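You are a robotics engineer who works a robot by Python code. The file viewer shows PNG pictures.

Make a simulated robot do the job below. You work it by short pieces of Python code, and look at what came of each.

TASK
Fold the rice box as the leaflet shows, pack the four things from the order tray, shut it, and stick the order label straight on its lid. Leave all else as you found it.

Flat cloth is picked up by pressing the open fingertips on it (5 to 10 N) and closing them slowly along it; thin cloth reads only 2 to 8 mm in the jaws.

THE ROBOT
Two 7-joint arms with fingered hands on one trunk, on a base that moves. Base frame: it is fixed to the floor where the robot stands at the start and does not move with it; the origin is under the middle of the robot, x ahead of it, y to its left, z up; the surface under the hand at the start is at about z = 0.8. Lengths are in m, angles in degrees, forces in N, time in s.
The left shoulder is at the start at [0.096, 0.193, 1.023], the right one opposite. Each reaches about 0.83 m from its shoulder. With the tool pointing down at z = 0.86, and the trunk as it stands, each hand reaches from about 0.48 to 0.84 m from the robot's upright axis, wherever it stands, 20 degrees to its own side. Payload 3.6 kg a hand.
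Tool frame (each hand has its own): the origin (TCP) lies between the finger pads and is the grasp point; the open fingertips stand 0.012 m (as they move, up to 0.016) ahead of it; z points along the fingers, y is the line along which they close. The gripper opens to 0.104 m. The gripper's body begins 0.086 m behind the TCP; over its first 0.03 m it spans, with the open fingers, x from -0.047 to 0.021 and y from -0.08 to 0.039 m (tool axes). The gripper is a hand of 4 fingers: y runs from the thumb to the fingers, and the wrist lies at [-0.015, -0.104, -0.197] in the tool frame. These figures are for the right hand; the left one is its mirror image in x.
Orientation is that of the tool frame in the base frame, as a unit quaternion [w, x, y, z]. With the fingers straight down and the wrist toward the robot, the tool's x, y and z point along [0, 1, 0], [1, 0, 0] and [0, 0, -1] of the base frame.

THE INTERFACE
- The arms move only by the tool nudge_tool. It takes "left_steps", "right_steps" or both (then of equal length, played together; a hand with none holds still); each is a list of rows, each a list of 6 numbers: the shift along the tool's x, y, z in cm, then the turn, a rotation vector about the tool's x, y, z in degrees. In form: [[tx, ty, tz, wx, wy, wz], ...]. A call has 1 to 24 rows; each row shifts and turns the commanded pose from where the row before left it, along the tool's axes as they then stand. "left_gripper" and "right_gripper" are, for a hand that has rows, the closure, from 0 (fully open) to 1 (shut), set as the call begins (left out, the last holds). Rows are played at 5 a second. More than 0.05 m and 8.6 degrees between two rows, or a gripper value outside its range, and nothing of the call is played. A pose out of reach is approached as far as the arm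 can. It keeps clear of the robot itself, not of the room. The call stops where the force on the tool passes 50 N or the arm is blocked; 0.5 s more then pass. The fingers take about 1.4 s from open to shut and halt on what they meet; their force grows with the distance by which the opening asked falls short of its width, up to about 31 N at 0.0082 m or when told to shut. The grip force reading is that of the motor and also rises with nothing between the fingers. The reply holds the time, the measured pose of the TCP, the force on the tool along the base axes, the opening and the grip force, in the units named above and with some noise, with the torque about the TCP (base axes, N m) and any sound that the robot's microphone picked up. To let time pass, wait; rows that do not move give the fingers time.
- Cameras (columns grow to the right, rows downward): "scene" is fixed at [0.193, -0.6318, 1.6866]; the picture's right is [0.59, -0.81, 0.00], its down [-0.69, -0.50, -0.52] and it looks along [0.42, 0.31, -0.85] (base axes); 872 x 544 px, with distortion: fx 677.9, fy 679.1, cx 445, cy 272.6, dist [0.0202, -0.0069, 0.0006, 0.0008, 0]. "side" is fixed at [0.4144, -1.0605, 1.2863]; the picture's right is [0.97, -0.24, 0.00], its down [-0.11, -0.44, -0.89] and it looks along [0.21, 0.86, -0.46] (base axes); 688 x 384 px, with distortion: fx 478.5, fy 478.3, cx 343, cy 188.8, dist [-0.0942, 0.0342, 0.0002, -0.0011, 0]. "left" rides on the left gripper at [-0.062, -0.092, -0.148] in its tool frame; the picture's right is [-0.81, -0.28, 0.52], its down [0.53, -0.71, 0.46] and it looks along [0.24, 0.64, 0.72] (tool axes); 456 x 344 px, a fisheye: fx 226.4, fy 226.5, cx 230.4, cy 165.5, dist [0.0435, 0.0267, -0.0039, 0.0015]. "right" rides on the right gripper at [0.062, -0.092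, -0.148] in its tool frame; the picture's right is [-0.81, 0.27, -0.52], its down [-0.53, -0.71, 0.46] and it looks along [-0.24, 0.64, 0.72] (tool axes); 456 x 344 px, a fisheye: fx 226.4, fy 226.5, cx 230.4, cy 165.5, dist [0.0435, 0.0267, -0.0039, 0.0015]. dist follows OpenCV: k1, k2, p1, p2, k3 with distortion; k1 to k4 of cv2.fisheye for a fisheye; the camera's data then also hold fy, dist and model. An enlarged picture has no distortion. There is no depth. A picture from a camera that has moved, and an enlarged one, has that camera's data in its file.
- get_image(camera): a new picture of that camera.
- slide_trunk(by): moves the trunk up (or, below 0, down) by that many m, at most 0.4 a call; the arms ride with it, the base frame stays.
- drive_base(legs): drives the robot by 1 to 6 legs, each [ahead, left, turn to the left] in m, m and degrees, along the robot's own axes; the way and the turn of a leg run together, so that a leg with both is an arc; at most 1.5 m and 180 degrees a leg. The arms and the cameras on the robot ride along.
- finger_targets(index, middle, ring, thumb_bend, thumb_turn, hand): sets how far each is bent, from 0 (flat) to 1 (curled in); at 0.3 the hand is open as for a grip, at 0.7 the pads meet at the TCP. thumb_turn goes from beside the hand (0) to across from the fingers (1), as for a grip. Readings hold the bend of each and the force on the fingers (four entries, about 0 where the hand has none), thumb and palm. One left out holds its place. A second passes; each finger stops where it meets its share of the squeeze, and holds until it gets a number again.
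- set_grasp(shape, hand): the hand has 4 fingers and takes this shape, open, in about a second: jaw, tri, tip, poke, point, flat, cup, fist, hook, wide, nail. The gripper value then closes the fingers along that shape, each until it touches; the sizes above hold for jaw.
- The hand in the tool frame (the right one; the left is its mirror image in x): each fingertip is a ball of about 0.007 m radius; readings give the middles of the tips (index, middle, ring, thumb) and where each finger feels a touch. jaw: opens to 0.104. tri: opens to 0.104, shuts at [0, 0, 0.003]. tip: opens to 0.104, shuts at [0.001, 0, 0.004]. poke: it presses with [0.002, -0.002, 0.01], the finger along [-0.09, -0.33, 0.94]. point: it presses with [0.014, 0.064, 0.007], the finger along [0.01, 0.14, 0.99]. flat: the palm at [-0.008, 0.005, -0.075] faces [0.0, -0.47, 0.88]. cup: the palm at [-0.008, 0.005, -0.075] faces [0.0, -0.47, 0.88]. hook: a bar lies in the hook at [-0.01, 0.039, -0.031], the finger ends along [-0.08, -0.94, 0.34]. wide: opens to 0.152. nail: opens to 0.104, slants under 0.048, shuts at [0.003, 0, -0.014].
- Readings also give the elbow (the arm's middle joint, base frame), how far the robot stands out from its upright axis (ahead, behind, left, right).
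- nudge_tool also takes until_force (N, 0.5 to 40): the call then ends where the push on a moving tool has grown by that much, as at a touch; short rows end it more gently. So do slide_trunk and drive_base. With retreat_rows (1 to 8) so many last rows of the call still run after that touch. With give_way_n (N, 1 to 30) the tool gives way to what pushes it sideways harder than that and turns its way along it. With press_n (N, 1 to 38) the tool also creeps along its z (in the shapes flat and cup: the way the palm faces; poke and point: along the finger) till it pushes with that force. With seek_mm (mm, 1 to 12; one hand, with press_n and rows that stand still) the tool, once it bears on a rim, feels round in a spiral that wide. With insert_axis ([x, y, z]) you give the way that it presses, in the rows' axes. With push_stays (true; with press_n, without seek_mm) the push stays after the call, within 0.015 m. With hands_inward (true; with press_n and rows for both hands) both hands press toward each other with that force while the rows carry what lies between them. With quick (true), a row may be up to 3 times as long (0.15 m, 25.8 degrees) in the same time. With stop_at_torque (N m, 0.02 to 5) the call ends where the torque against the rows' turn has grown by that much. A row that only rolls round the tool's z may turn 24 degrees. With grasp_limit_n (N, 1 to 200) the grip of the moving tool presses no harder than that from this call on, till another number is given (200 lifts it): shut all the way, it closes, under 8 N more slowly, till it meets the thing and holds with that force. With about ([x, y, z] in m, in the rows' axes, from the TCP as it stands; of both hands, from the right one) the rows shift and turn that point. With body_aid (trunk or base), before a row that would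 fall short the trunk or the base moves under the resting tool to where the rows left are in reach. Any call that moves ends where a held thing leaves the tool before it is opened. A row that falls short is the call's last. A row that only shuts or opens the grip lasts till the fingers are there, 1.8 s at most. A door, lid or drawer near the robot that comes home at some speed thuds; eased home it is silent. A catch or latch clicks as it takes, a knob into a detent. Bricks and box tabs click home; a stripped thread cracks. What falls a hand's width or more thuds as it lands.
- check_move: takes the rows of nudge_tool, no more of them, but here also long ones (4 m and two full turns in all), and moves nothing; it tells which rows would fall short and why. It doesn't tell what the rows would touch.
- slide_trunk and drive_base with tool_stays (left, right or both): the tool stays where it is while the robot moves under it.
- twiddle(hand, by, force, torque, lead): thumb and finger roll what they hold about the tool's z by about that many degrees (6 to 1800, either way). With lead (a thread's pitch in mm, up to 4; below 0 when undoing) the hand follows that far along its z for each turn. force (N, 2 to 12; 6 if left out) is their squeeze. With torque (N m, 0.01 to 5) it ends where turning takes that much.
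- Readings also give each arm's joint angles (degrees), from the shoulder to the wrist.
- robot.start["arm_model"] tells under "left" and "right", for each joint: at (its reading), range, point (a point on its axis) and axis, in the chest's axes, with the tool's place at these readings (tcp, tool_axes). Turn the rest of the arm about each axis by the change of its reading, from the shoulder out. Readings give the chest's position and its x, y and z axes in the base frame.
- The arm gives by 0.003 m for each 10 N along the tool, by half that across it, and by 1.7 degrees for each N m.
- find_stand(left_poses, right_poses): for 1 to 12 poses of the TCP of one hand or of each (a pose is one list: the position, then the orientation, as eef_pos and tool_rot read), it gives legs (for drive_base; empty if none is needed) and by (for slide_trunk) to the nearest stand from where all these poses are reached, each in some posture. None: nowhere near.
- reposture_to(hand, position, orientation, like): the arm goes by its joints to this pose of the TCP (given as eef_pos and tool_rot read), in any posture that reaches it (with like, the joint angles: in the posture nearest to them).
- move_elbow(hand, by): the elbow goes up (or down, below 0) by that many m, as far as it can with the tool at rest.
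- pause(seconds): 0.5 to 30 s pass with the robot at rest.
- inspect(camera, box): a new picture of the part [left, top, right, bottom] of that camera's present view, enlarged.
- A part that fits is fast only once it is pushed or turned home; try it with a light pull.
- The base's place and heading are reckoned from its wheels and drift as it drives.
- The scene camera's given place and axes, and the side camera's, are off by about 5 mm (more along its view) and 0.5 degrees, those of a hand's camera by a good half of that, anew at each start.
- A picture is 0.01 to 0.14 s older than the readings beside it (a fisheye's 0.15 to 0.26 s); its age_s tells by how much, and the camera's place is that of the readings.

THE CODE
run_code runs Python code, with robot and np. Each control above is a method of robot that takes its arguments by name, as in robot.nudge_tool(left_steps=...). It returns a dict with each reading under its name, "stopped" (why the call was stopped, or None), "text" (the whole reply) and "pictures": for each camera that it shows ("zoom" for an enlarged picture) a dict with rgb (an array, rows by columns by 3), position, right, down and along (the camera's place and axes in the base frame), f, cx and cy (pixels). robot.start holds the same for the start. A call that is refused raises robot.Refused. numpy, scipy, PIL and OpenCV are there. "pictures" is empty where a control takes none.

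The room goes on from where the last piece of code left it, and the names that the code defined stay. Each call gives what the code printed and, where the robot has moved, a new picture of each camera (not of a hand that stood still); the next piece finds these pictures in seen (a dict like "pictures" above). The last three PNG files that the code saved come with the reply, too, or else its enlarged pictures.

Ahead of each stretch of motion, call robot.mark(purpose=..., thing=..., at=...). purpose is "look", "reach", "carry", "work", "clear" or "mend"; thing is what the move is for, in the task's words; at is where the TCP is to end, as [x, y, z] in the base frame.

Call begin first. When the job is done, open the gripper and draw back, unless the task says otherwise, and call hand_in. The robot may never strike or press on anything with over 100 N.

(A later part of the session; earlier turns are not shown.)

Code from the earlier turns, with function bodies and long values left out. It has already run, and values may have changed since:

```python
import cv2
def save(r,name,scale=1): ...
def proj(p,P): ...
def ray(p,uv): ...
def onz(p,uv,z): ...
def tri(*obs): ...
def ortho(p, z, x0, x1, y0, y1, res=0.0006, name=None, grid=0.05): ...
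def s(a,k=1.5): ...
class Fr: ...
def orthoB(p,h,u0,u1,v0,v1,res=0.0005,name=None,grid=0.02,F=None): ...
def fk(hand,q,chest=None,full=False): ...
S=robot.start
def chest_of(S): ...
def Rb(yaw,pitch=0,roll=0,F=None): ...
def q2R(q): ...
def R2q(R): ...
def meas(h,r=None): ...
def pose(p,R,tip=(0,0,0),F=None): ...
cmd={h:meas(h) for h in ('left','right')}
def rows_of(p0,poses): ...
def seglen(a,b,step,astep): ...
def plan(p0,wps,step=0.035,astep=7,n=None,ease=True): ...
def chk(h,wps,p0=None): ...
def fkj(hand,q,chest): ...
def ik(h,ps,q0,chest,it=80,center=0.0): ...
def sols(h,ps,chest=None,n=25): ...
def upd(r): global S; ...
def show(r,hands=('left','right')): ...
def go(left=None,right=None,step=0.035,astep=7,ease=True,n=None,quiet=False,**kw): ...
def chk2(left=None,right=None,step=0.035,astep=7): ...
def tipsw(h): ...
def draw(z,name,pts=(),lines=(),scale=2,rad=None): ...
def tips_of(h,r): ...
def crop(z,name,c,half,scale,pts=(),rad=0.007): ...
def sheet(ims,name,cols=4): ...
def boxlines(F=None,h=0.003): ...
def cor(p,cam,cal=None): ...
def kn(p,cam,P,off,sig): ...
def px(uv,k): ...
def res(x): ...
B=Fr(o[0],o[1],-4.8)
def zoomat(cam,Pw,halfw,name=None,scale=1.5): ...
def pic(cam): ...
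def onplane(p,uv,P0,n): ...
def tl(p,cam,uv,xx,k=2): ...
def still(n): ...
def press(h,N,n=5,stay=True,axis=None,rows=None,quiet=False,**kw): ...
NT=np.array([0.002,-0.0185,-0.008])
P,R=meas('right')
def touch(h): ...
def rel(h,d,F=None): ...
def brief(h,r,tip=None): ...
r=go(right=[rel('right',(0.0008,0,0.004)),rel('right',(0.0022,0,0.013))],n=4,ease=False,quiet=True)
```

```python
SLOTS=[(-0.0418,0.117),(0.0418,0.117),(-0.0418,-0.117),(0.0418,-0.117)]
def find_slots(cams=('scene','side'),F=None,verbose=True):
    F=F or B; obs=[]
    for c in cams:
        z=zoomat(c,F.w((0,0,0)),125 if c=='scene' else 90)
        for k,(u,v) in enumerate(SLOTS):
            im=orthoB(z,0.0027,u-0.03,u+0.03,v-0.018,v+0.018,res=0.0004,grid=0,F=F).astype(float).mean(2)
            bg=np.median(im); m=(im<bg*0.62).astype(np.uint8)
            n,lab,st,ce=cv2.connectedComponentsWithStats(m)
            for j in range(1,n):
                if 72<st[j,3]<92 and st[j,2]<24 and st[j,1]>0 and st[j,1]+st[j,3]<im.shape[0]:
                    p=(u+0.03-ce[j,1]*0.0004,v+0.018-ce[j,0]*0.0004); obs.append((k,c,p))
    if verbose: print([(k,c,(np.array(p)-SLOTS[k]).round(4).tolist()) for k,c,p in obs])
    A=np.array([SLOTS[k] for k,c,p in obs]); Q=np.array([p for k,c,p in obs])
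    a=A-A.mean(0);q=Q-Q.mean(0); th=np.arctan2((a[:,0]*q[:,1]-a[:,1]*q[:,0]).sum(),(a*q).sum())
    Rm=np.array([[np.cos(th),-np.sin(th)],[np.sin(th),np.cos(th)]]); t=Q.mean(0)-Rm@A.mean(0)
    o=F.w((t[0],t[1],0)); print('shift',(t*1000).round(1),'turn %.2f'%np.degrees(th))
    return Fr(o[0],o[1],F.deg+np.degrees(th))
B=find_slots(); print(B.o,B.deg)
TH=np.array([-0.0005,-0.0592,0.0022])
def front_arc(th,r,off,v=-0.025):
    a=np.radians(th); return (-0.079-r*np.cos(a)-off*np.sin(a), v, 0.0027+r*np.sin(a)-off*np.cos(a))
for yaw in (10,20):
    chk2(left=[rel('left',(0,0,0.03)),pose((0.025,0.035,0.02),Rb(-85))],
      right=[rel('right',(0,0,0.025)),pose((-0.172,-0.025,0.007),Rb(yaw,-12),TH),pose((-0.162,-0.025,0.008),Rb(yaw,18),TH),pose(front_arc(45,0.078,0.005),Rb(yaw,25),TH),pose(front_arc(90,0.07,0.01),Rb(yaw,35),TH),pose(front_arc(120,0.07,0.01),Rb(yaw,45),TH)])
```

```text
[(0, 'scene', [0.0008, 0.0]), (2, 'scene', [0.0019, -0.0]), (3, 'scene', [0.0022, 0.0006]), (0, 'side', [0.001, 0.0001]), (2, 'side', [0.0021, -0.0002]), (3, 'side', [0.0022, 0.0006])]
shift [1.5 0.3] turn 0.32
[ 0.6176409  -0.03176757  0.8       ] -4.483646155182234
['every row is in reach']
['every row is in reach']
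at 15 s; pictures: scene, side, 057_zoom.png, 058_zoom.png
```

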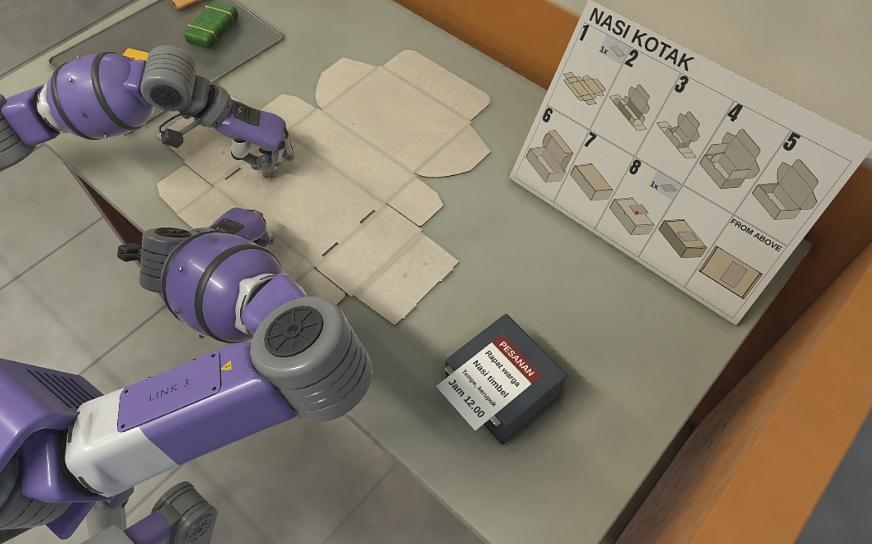

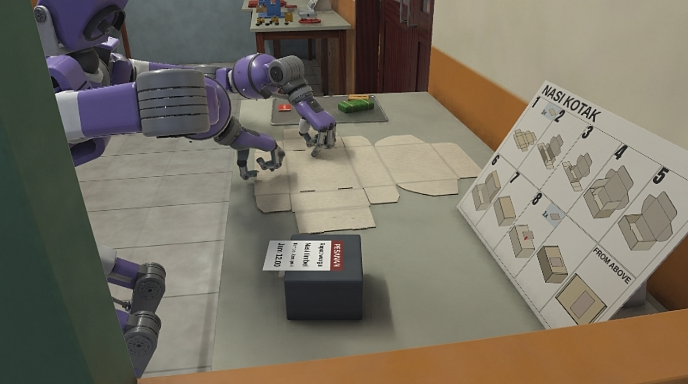

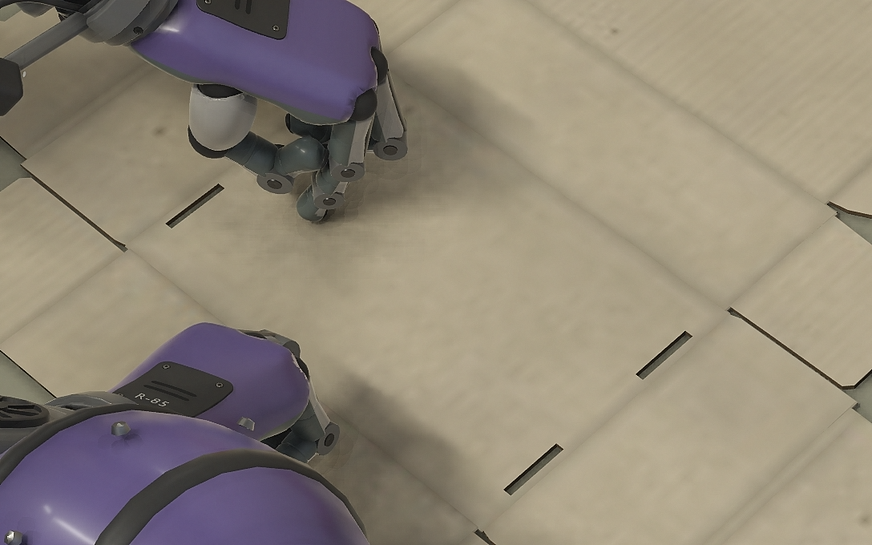

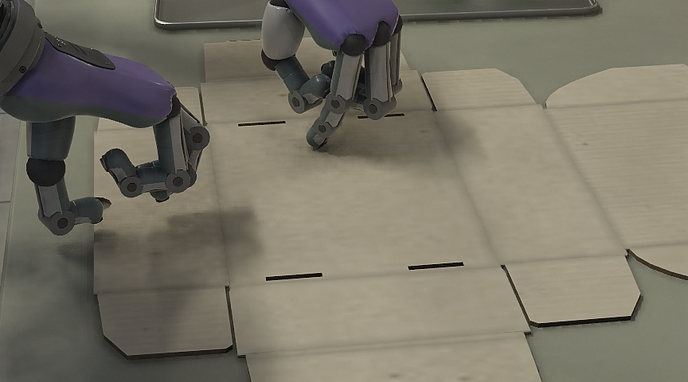

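```python
robot.mark(purpose='mend',thing='rice box base (firmer hold) and front wall edge',at=B.w((0.025,0.035,0.013)).tolist())
cmd['left']=meas('left')
r=go(left=[rel('left',(0,0,0.016)),pose((0.025,0.035,0.03),Rb(-85))],right=[rel('right',(0,0,0.012)),pose((-0.172,-0.025,0.022),Rb(12,-12),TH)],quiet=True)
r=upd(robot.set_grasp(shape='jaw',hand='left'))
r=upd(robot.finger_targets(index=0.92,thumb_bend=0.3,hand='right')); show(r); print(S['right_fingertips'],S['right_bend'])
z=zoomat('side',tipsw('right')[3]+[0.04,0,0.02],55,'a.png',1.5)
```

```text
left tcp(box mm) [25.5 35.5 21. ] F(box) [ 0.2 -1.3  0.2] open 0.0968 ff [0.0, 0.0, 0.0, 0.0, 0.0, 0.0] q [115, 11, -60, 48, 94, -82, -58]
    tips(box mm) [[24.9, -23.3, 17.0], [40.4, -22.6, 17.0], [58.0, -22.5, 20.2], [20.6, 94.4, 19.1]]
right tcp(box mm) [-115.   -13.7   10.1] F(box) [-0.1 -0.5 -0.1] open 0.0469 ff [0.1, 0.1, 0.0, 0.0, 0.1, 0.0] q [-50, 147, 87, 115, 67, -81, 77]
    tips(box mm) [[-120.8, -9.8, 52.1], [-107.3, -21.4, 57.3], [-105.8, -37.4, 65.8], [-165.4, -38.6, 19.8]]
[[0.005, -0.0133, -0.0401], [-0.0091, -0.0038, -0.0474], [-0.0251, -0.0074, -0.0554], [-0.0139, -0.0553, 0.0016]] [0.9, 0.93, 0.95, 0.34, 1.0]
at 19 s; pictures: scene, right, left, side, a.png
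```

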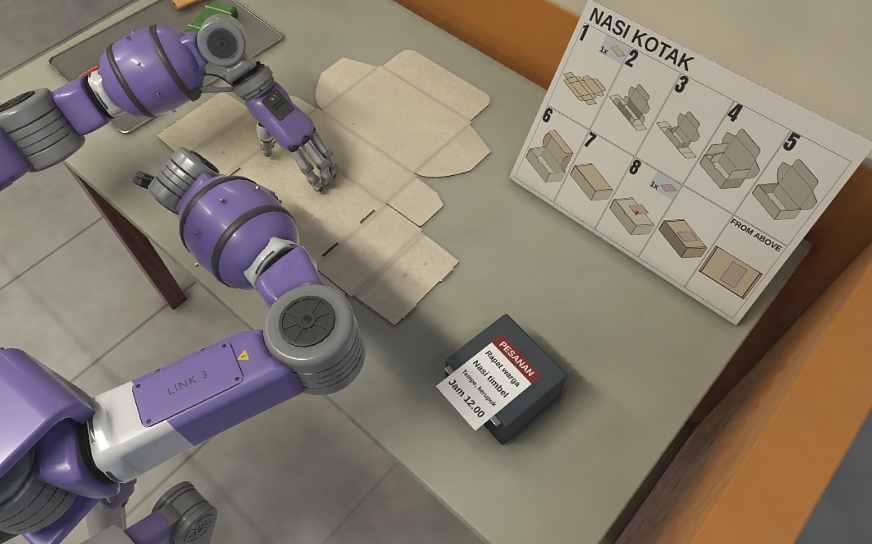

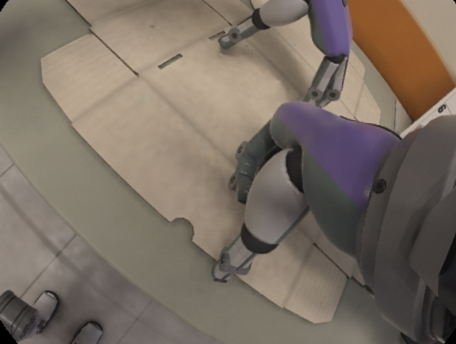

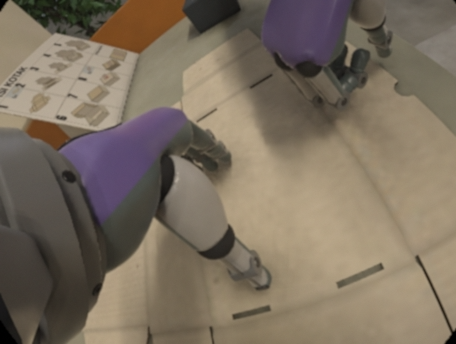

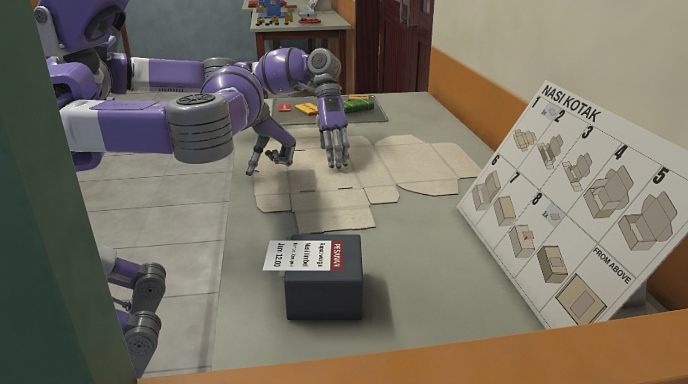

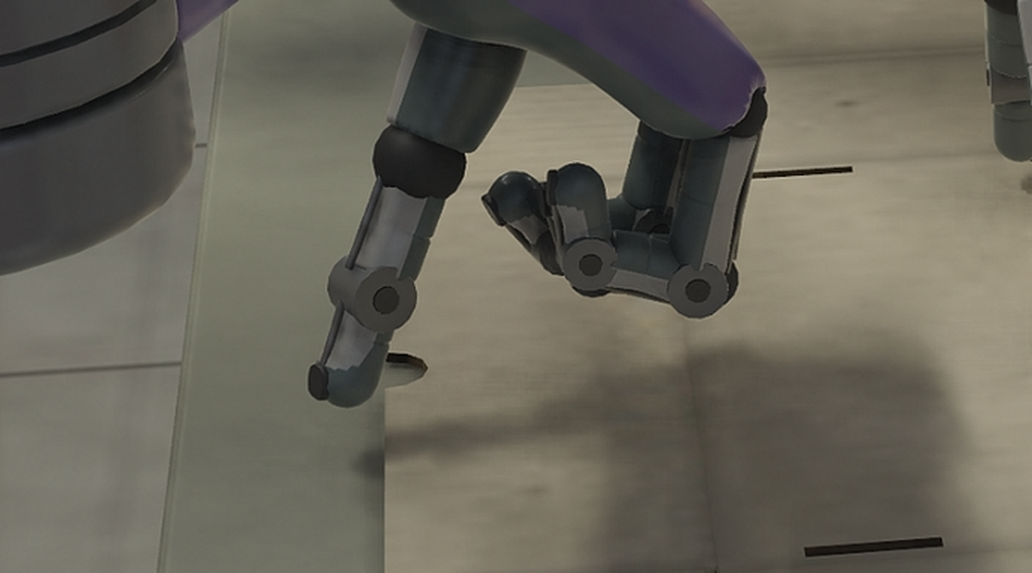

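```python
cmd['left']=meas('left')
r=go(left=[rel('left',(0,0,-0.007))],n=1,quiet=True)
r=press('left',22,n=5); brief('left',r)
TH=np.array(S['right_fingertips'][3]); print(TH)
robot.mark(purpose='reach',thing='front wall edge',at=pose((-0.160,-0.027,0.007),Rb(12,-12),TH)[0].tolist())
r=go(right=[pose((-0.169,-0.027,0.012),Rb(12,-12),TH),pose((-0.167,-0.027,0.007),Rb(12,-12),TH)],step=0.008,quiet=True); brief('right',r,S['right_fingertips'][3])
r=go(right=[pose((-0.160,-0.027,0.007),Rb(12,-12),TH)],n=3,quiet=True); brief('right',r,S['right_fingertips'][3]); print(S['right_fingertips'])
brief('left',r)
z=zoomat('side',tipsw('right')[3]+[0.01,0,0.01],30,'a.png',1.5)
```

```text
left tcp(box mm) [25.  35.2 10.8] F(box) [-1.5  4.9 23.2] open 0.095 ff [0.0, 20.9, 0.1, 0.0, 1.9, 0.1] q [113, 12, -59, 49, 94, -81, -59]
    tips(box mm) [[24.6, -23.6, 8.7], [40.0, -22.3, 8.4], [57.7, -22.6, 12.4], [19.8, 94.7, 7.4]]
    ["left joints allow a turn about the tool's z of: [10.0, -130.0]"]
left pt [25.  35.2 10.8] F [-1.5  4.9 23.2] [0.0, 20.9, 0.1, 0.0, 1.9, 0.1] ['left_touch: [-, [0.0074, 0.0611, 0.0115], -, [-0.0005, -0.0597, 0.0082]]'] 
[-0.015  -0.0566 -0.0001]
right pt [-167.7  -39.5   22.5] F [-0.8 -0.2 -0.4] [0.0, 0.0, 0.1, 0.1, 0.1, 0.1] [] 
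right pt [-165.1  -38.9   21.1] F [ 0.1 -1.2 -0.7] [0.0, 0.1, 0.1, 0.0, 0.1, 0.0] [] 
[[0.003, -0.0151, -0.0427], [-0.0091, -0.0038, -0.0474], [-0.0251, -0.0074, -0.0554], [-0.015, -0.0566, -0.0001]]
left pt [23.9 37.4 13.6] F [-2.3  8.8 22.6] [0.0, 19.3, 0.0, 0.0, 3.2, 0.0] ['left_touch: [-, [0.0082, 0.0624, 0.0117], -, [-0.0022, -0.0606, 0.0081]]']
at 26 s; pictures: scene, left, side, a.png
```

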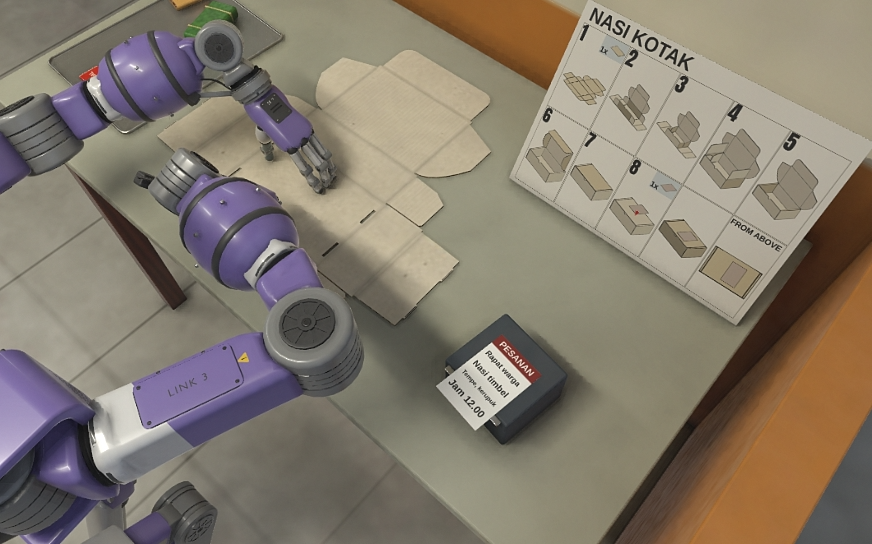

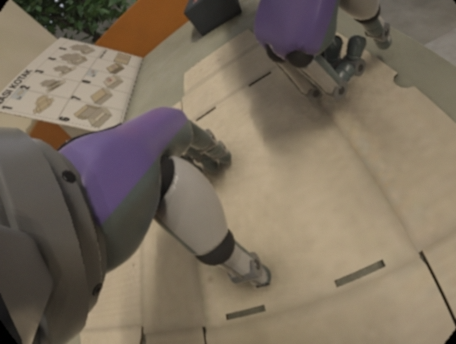

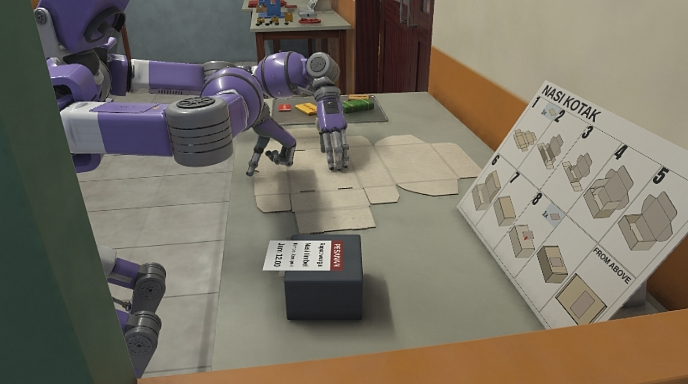

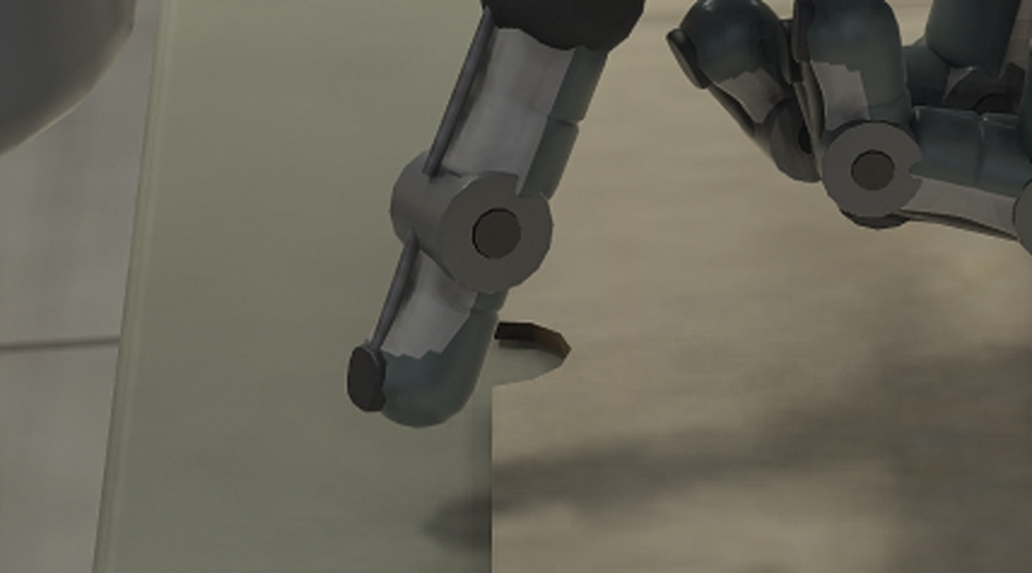

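```python
print(r['text'])
cmd['right']=meas('right')
for yaw,pit,v in [(12,-12,-0.027),(12,-12,-0.04),(12,-8,-0.04),(5,-10,-0.04),(12,-5,-0.035)]:
    print(yaw,pit,v); chk2(right=[pose((-0.167,v,0.007),Rb(yaw,pit),TH),pose((-0.160,v,0.007),Rb(yaw,pit),TH)])
```

```text
time: 25.5
left_eef_pos: [0.6444, 0.0036, 0.8136]
left_tool_rot: [0.016, 1.0, 0.001, 0.003]
left_ft_force: [-1.6, 9.0, 22.6]
left_still pressing with: 22
left_torque: [-0.92, -0.18, -0.13]
left_opening: 0.094
left_finger_force: 0.0
left_shape: jaw
left_bend: [0.31, 0.3, 0.3, 0.36, 0.97]
left_finger forces: [0.0, 19.3, 0.0, 0.0, 3.2, 0.0]
left_fingertips: [[-0.0054, 0.0585, 0.0038], [0.0112, 0.0589, 0.0031], [0.0277, 0.0604, 0.0004], [0.0003, -0.0573, 0.0017]]
left_touch: [-, [0.0082, 0.0624, 0.0117], -, [-0.0022, -0.0606, 0.0081]]
left_joint angles: [113.3, 12.3, -58.6, 49.4, 93.9, -81.0, -58.9]
left_elbow: [0.4028, 0.2341, 0.9618]
right_eef_pos: [0.5032, -0.0362, 0.8095]
right_tool_rot: [-0.067, 0.66, 0.744, -0.077]
right_ft_force: [0.0, -1.2, -0.7]
right_torque: [-0.01, -0.04, -0.01]
right_opening: 0.0481
right_finger_force: 0.0
right_shape: fingers
right_bend: [0.92, 0.93, 0.95, 0.33, 1.0]
right_finger forces: [0.0, 0.1, 0.1, 0.0, 0.1, 0.0]
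right_fingertips: [[0.003, -0.0151, -0.0427], [-0.0091, -0.0038, -0.0474], [-0.0251, -0.0074, -0.0554], [-0.015, -0.0566, -0.0001]]
right_joint angles: [-50.5, 146.6, 87.7, 115.0, 66.9, -81.9, 76.8]
right_elbow: [0.3721, -0.3393, 1.0318]
right hand out of reach, approached as far as the arm can: row 1 (row 1: joint 2 at its end (1 is at the shoulder); short by 0.006 m and 0.0 degrees)
right joints allow a turn about the tool's z of: [0.0, -90.0]
trunk travel left (down, up): [-0.25, 0.286]
robot x, y, heading: [-0.0012, -0.0015, -0.2]
stands out: [0.709, 0.293, 0.314, 0.399]
chest position: [0.0795, 0.0004, 1.0314]
chest axes: [[0.8006, -0.0004, -0.5993], [0.0, 1.0, -0.0007], [0.5993, 0.0006, 0.8006]]
12 -12 -0.027
['right hand would fall short: row 1 (row 1: joint 2 at its end (1 is at the shoulder); short by 0.019 m and 1.0 degrees; another posture of the arm reaches the last pose; with body_aid the robot looks for a place from which the rows are in reach)']
12 -12 -0.04
['every row is in reach']
12 -8 -0.04
['every row is in reach']
5 -10 -0.04
['every row is in reach']
12 -5 -0.035
['every row is in reach']
at 28 s; pictures: scene, side
```

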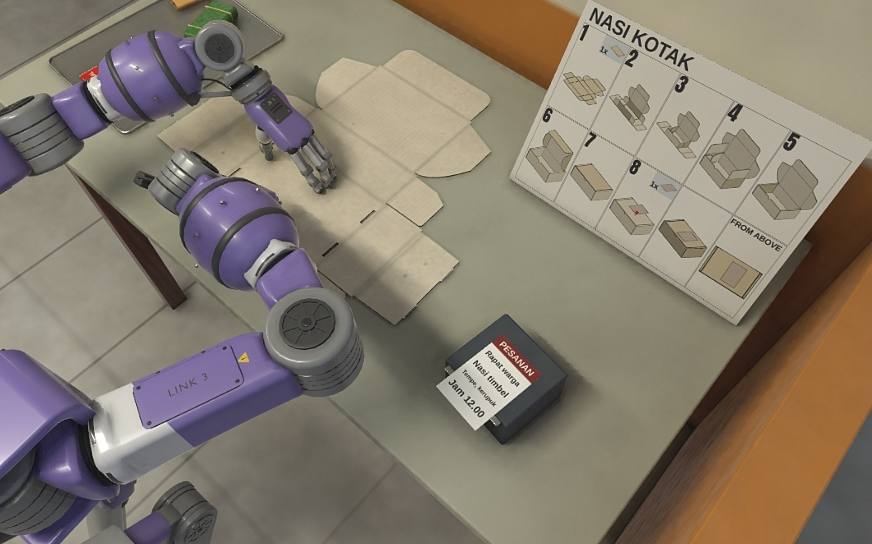

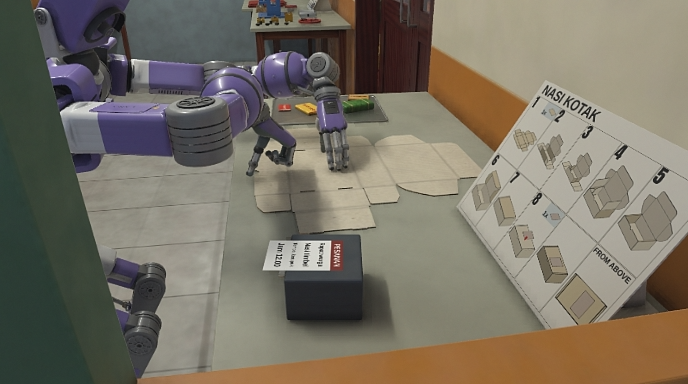

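```python
def go(left=None,right=None,step=0.035,astep=7,ease=True,n=None,quiet=False,**kw):
    W={h:w for h,w in (('left',left),('right',right)) if w is not None}
    if n is None: n=max(len(plan(cmd[h],w,step,astep,ease=ease)) for h,w in W.items())
    PL={h:plan(cmd[h],w,step,astep,n=n,ease=ease) for h,w in W.items()}
    k=int(np.ceil(n/24)); cuts=np.linspace(0,n,k+1).round().astype(int)
    for a,b in zip(cuts[:-1],cuts[1:]):
        args={h+'_steps':rows_of(cmd[h],PL[h][a:b]) for h in W}
        c=robot.check_move(**args)['text']
        if 'fall short' in c and not kw.get('body_aid') and not FORCE[0]:
            raise RuntimeError('NOT MOVED: '+' '.join(l for l in c.split('\n') if 'fall short' in l))
        r=upd(robot.nudge_tool(**args,**kw))
        short='out of reach' in r['text']
        for l in r['text'].split('\n'):
            if 'out of reach' in l or 'sound' in l or 'heard' in l: print('!!',l)
        for h in W:
            cmd[h]=PL[h][b-1]
            if r['stopped'] or short or kw.get('press_n') or np.linalg.norm(meas(h)[0]-cmd[h][0])>0.012: cmd[h]=meas(h)
        if r['stopped']: break
    if not quiet: show(r,W.keys())
    return r
FORCE=[False]
V=-0.042
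r=go(right=[pose((-0.168,V,0.012),Rb(10,-10),TH),pose((-0.167,V,0.007),Rb(10,-10),TH)],step=0.008,quiet=True); brief('right',r,S['right_fingertips'][3])
r=go(right=[pose((-0.160,V,0.007),Rb(10,-10),TH)],n=3,quiet=True); brief('right',r,S['right_fingertips'][3]); print(S['right_fingertips'])
brief('left',r)
z=zoomat('side',tipsw('right')[3]+[0.01,0,0.01],30,'a.png',1.5)
```

```text
right pt [-167.1  -42.6    7.3] F [ 0.4 -0.1  0.3] [0.1, 0.0, 0.0, 0.0, 0.2, 0.1] [] 
right pt [-161.   -44.7    9.1] F [-3.5  2.   1. ] [0.0, 0.1, 0.1, 0.0, 2.6, 0.0] ['right_touch: [-, -, -, [-0.0185, -0.0529, 0.0043]]'] 
[[0.003, -0.0151, -0.0427], [-0.0091, -0.0038, -0.0474], [-0.0251, -0.0074, -0.0554], [-0.0178, -0.0581, -0.0012]]
left pt [25.6 36.2 12.7] F [-1.9  5.6 21.1] [0.0, 16.1, 0.1, 0.1, 5.4, 0.1] ['left_touch: [-, [0.009, 0.0624, 0.0103], -, [-0.0041, -0.0633, 0.0075]]']
at 32 s; pictures: scene, right, side, a.png
```

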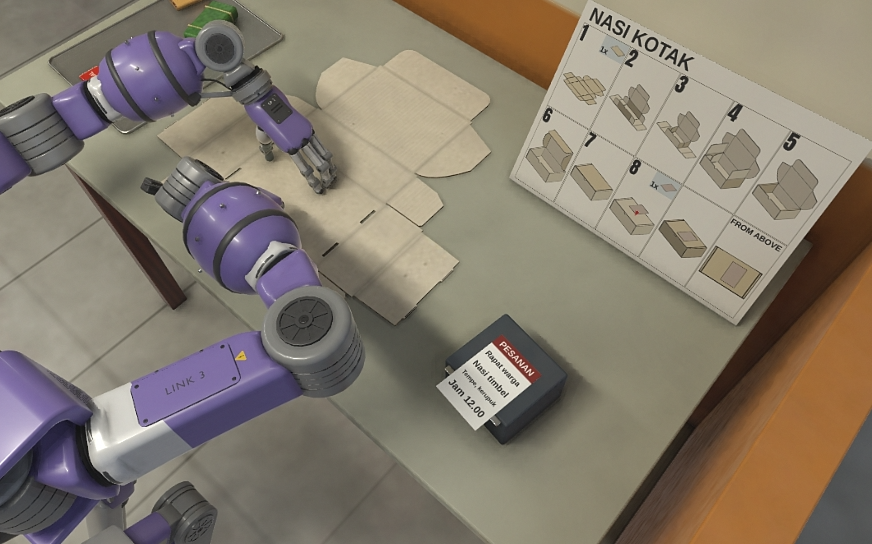

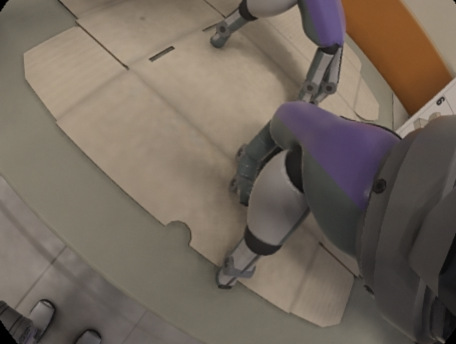

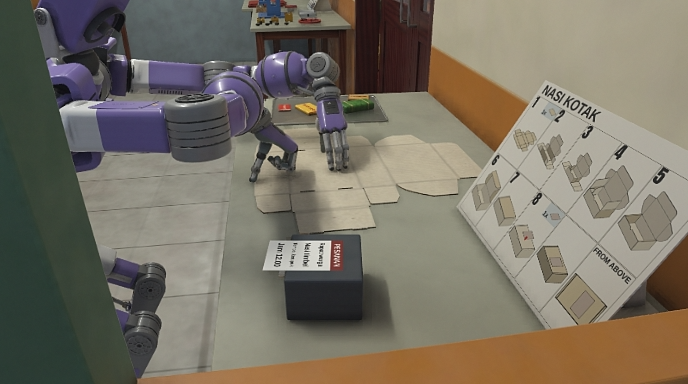

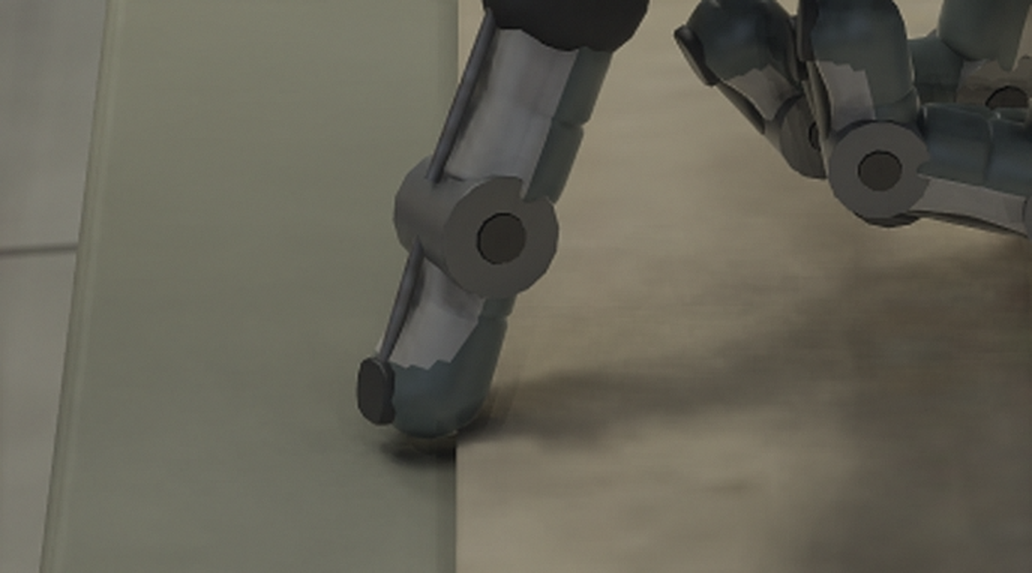

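```python
r=go(right=[rel('right',(-0.005,0,0))],n=1,quiet=True); brief('right',r,S['right_fingertips'][3]); print(S['right_fingertips'][3],S['right_bend'])
TH=np.array(S['right_fingertips'][3]); V=-0.047
r=go(right=[pose((-0.1645,V,0.0066),Rb(10,-10),TH),pose((-0.1595,V+0.001,0.0058),Rb(10,-10),TH)],n=4,ease=False,quiet=True); brief('right',r,S['right_fingertips'][3]); print(S['right_fingertips'][3],S['right_bend'])
z=zoomat('side',tipsw('right')[3]+[0.01,0,0.01],30,'a.png',1.5)
```

```text
right pt [-151.9  -50.3    8.1] F [-4.1  0.7  7.9] [0.1, 0.0, 0.0, 0.1, 8.6, 0.1] ['right_touch: [-, -, -, [-0.0248, -0.0435, 0.0062]]'] 
[-0.0252, -0.0449, 0.0002] [0.92, 0.93, 0.95, 0.33, 1.0]
right pt [-152.7  -49.2    9.1] F [-0.2 -0.8  8. ] [0.0, 0.0, 0.0, 0.1, 7.6, 0.0] ['right_touch: [-, -, -, [-0.0286, -0.0381, 0.0045]]'] 
[-0.028, -0.0385, 0.0002] [0.92, 0.93, 0.95, 0.36, 1.0]
at 37 s; pictures: scene, right, side, a.png
```

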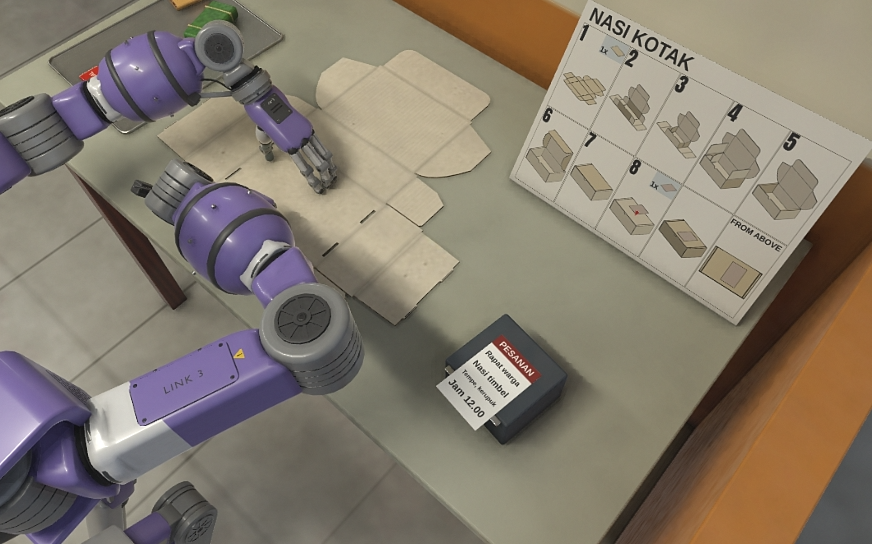

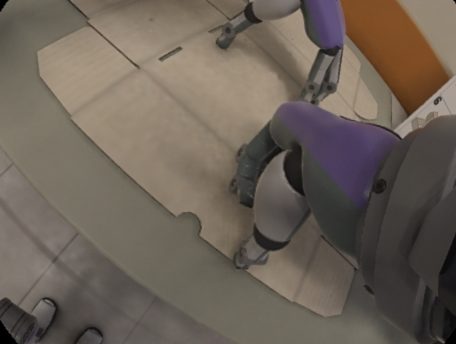

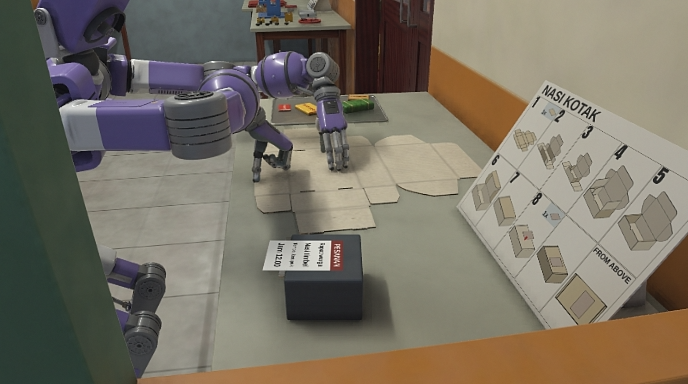

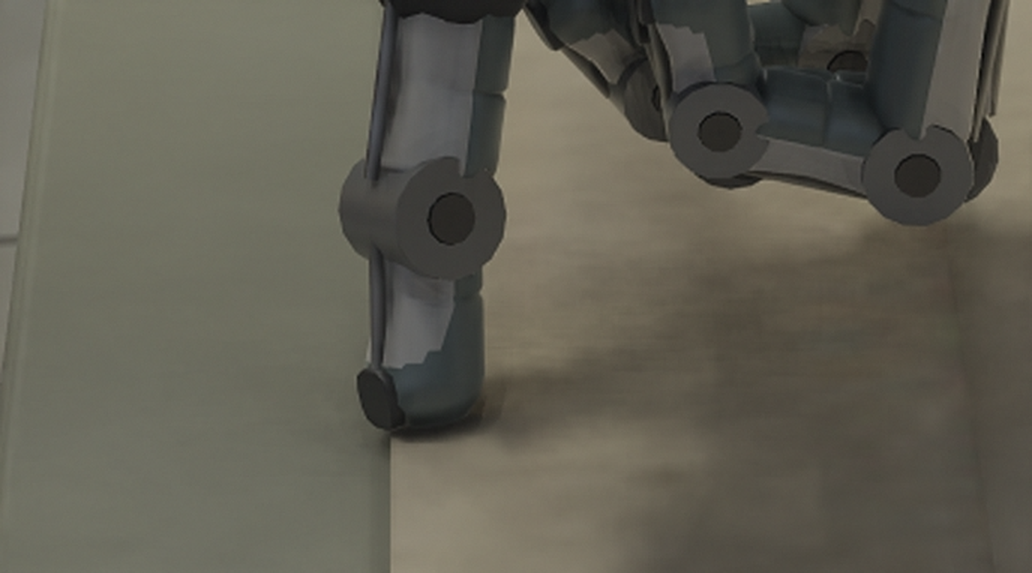

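```python
cmd['right']=meas('right')
TH=np.array([-0.0005,-0.0592,0.0022]); V=-0.038
robot.mark(purpose='mend',thing='front wall edge (seat the thumb pad)',at=pose((-0.160,V,0.007),Rb(12,4),TH)[0].tolist())
chk2(right=[rel('right',(0,0,0.022)),pose((-0.170,V,0.022),Rb(12,4),TH),pose((-0.16,V,0.007),Rb(12,4),TH),pose((-0.158,V,0.01),Rb(12,26),TH),pose(front_arc(45,0.078,0.005,V),Rb(12,30),TH),pose(front_arc(90,0.07,0.01,V),Rb(12,38),TH),pose(front_arc(120,0.07,0.01,V),Rb(12,45),TH)])
r=go(right=[rel('right',(0,0,0.02)),pose((-0.170,V,0.022),Rb(12,4),TH)],n=6,right_gripper=0.0,quiet=True); brief('right',r,S['right_fingertips'][3]); print(S['right_fingertips'],S['right_bend'],S['right_shape'])
B=find_slots(cams=('side',))
```

```text
['every row is in reach']
right pt [-170.7  -36.1   17.7] F [ 0.2 -0.6  0.7] [0.0, 0.0, 0.0, 0.0, 0.1, 0.0] [] 
[[0.0012, 0.0583, 0.0011], [-0.0091, -0.0038, -0.0474], [-0.0251, -0.0074, -0.0554], [0.0003, -0.0589, 0.0018]] [0.3, 0.93, 0.95, 0.34, 0.97] nail
[(2, 'side', [-0.0003, -0.0005]), (3, 'side', [0.0003, -0.0002])]
shift [-0.4 -0.3] turn 0.18
at 39 s; pictures: scene, right, side, 094_zoom.png
```

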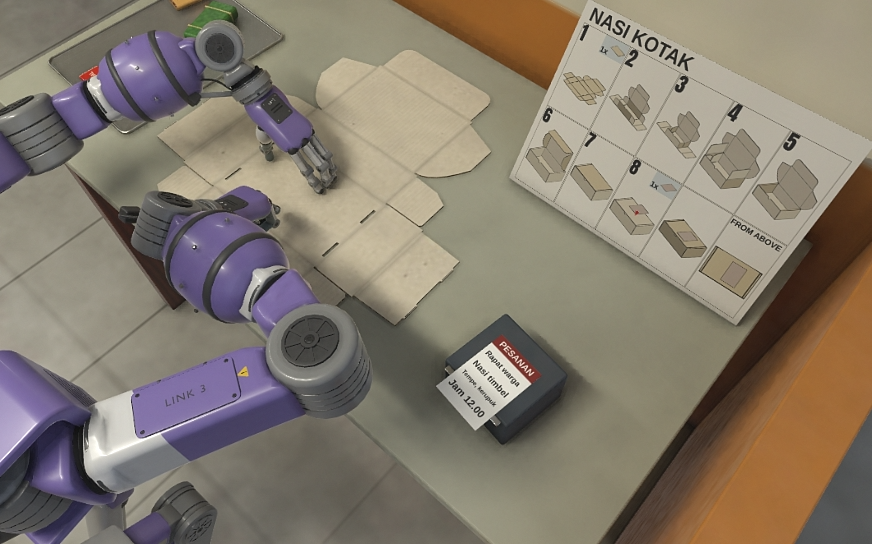

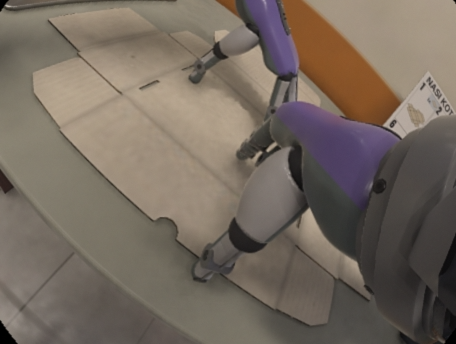

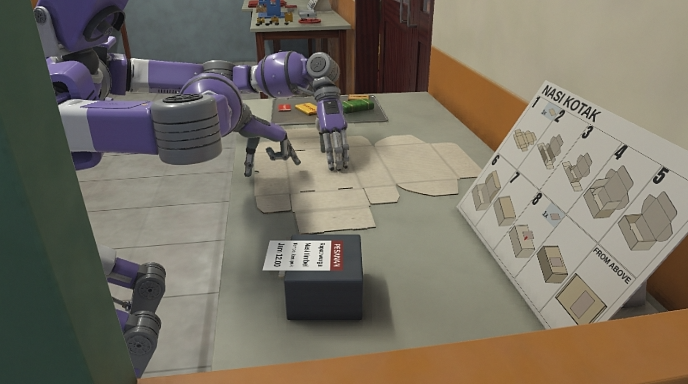

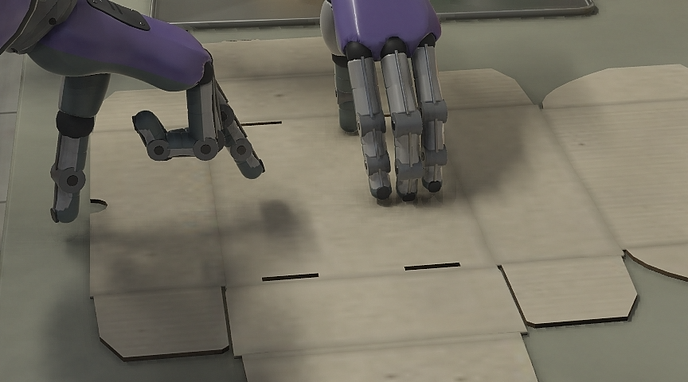

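```python
cmd['right']=meas('right'); TH=np.array(S['right_fingertips'][3])
r=go(right=[pose((-0.167,V,0.009),Rb(12,4),TH),pose((-0.165,V,0.0066),Rb(12,4),TH),pose((-0.1595,V,0.0060),Rb(12,4),TH)],n=6,ease=False,quiet=True); brief('right',r,S['right_fingertips'][3]); print(S['right_fingertips'][3],S['right_bend'])
z=zoomat('side',tipsw('right')[3]+[0.01,0,0.01],30,'a.png',1.5)
```

```text
right pt [-161.6  -38.6    6.8] F [-2.   0.7  0. ] [0.0, 0.0, 0.0, 0.0, 1.7, 0.0] ['right_touch: [-, -, -, [0.0001, -0.0584, 0.0057]]'] 
[0.0006, -0.0614, 0.001] [0.3, 0.93, 0.95, 0.34, 0.97]
at 43 s; pictures: scene, right, side, a.png
```

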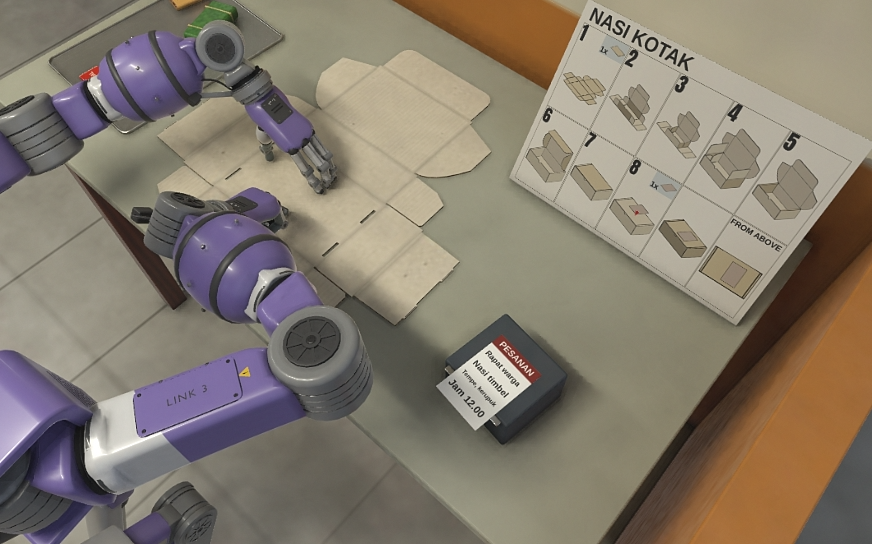

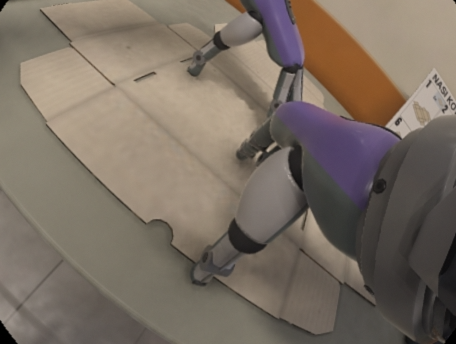

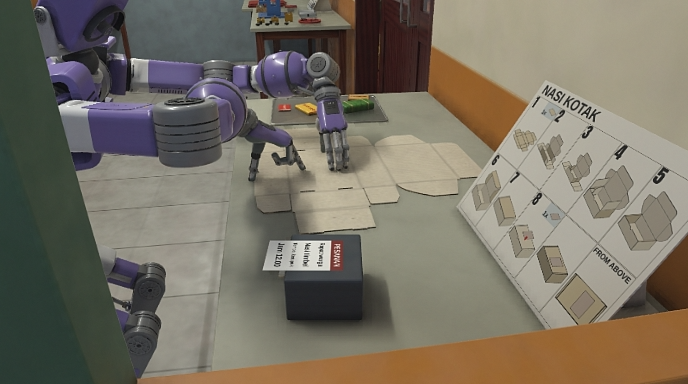

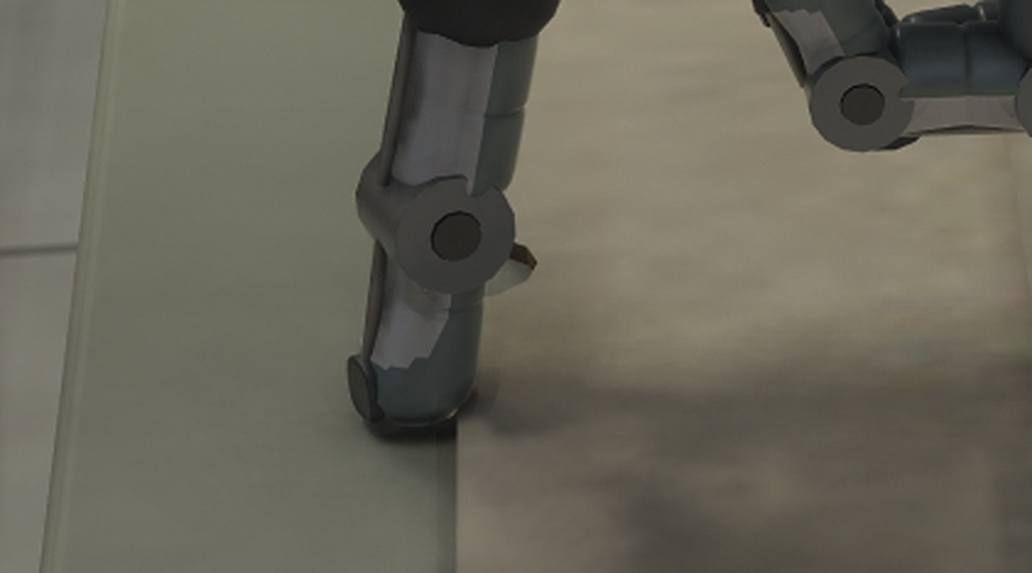

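```python
robot.mark(purpose='work',thing='front wall (fold up)',at=pose(front_arc(115,0.07,0.009,V),Rb(12,42),TH)[0].tolist())
r=go(right=[rel('right',(0.004,0,-0.002))],n=2,ease=False,quiet=True); brief('right',r,S['right_fingertips'][3]); print(S['right_fingertips'][3],S['right_bend'])
TH2=np.array(S['right_fingertips'][3]); c0=B.b(cmd['right'][0]+cmd['right'][1]@TH2); print(c0)
r=go(right=[pose(c0+[0.0004,0,0.0],Rb(12,11),TH2),pose(c0+[0.001,0,0.001],Rb(12,18),TH2),pose(c0+[0.0015,0,0.004],Rb(12,25),TH2)],n=6,ease=False,quiet=True); brief('right',r,S['right_fingertips'][3]); print(S['right_fingertips'][3],S['right_bend'])
z=zoomat('side',tipsw('right')[3]+[0.02,-0.04,0.0],45,'a.png',1.5)
z=zoomat('right',tipsw('right')[3]+[0.0,0.02,0],60,'b.png',2)
```

```text
right pt [-160.4  -38.1    6.5] F [-7.1 -1.   6.1] [0.0, 0.0, 0.0, 0.0, 8.5, 0.0] ['right_touch: [-, -, -, [0.0011, -0.0578, 0.0069]]'] 
[0.0001, -0.0614, 0.001] [0.3, 0.93, 0.95, 0.35, 0.97]
[-0.15795242 -0.03872575  0.00462366]
right pt [-156.   -40.4   11.2] F [-5.3 -1.6 -0.2] [0.1, 0.0, 0.1, 0.0, 5.7, 0.1] ['right_touch: [-, -, -, [-0.0046, -0.0639, 0.0069]]'] 
[0.0001, -0.0594, 0.0005] [0.3, 0.93, 0.95, 0.38, 0.96]
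at 46 s; pictures: scene, right, side, a.png, b.png
```

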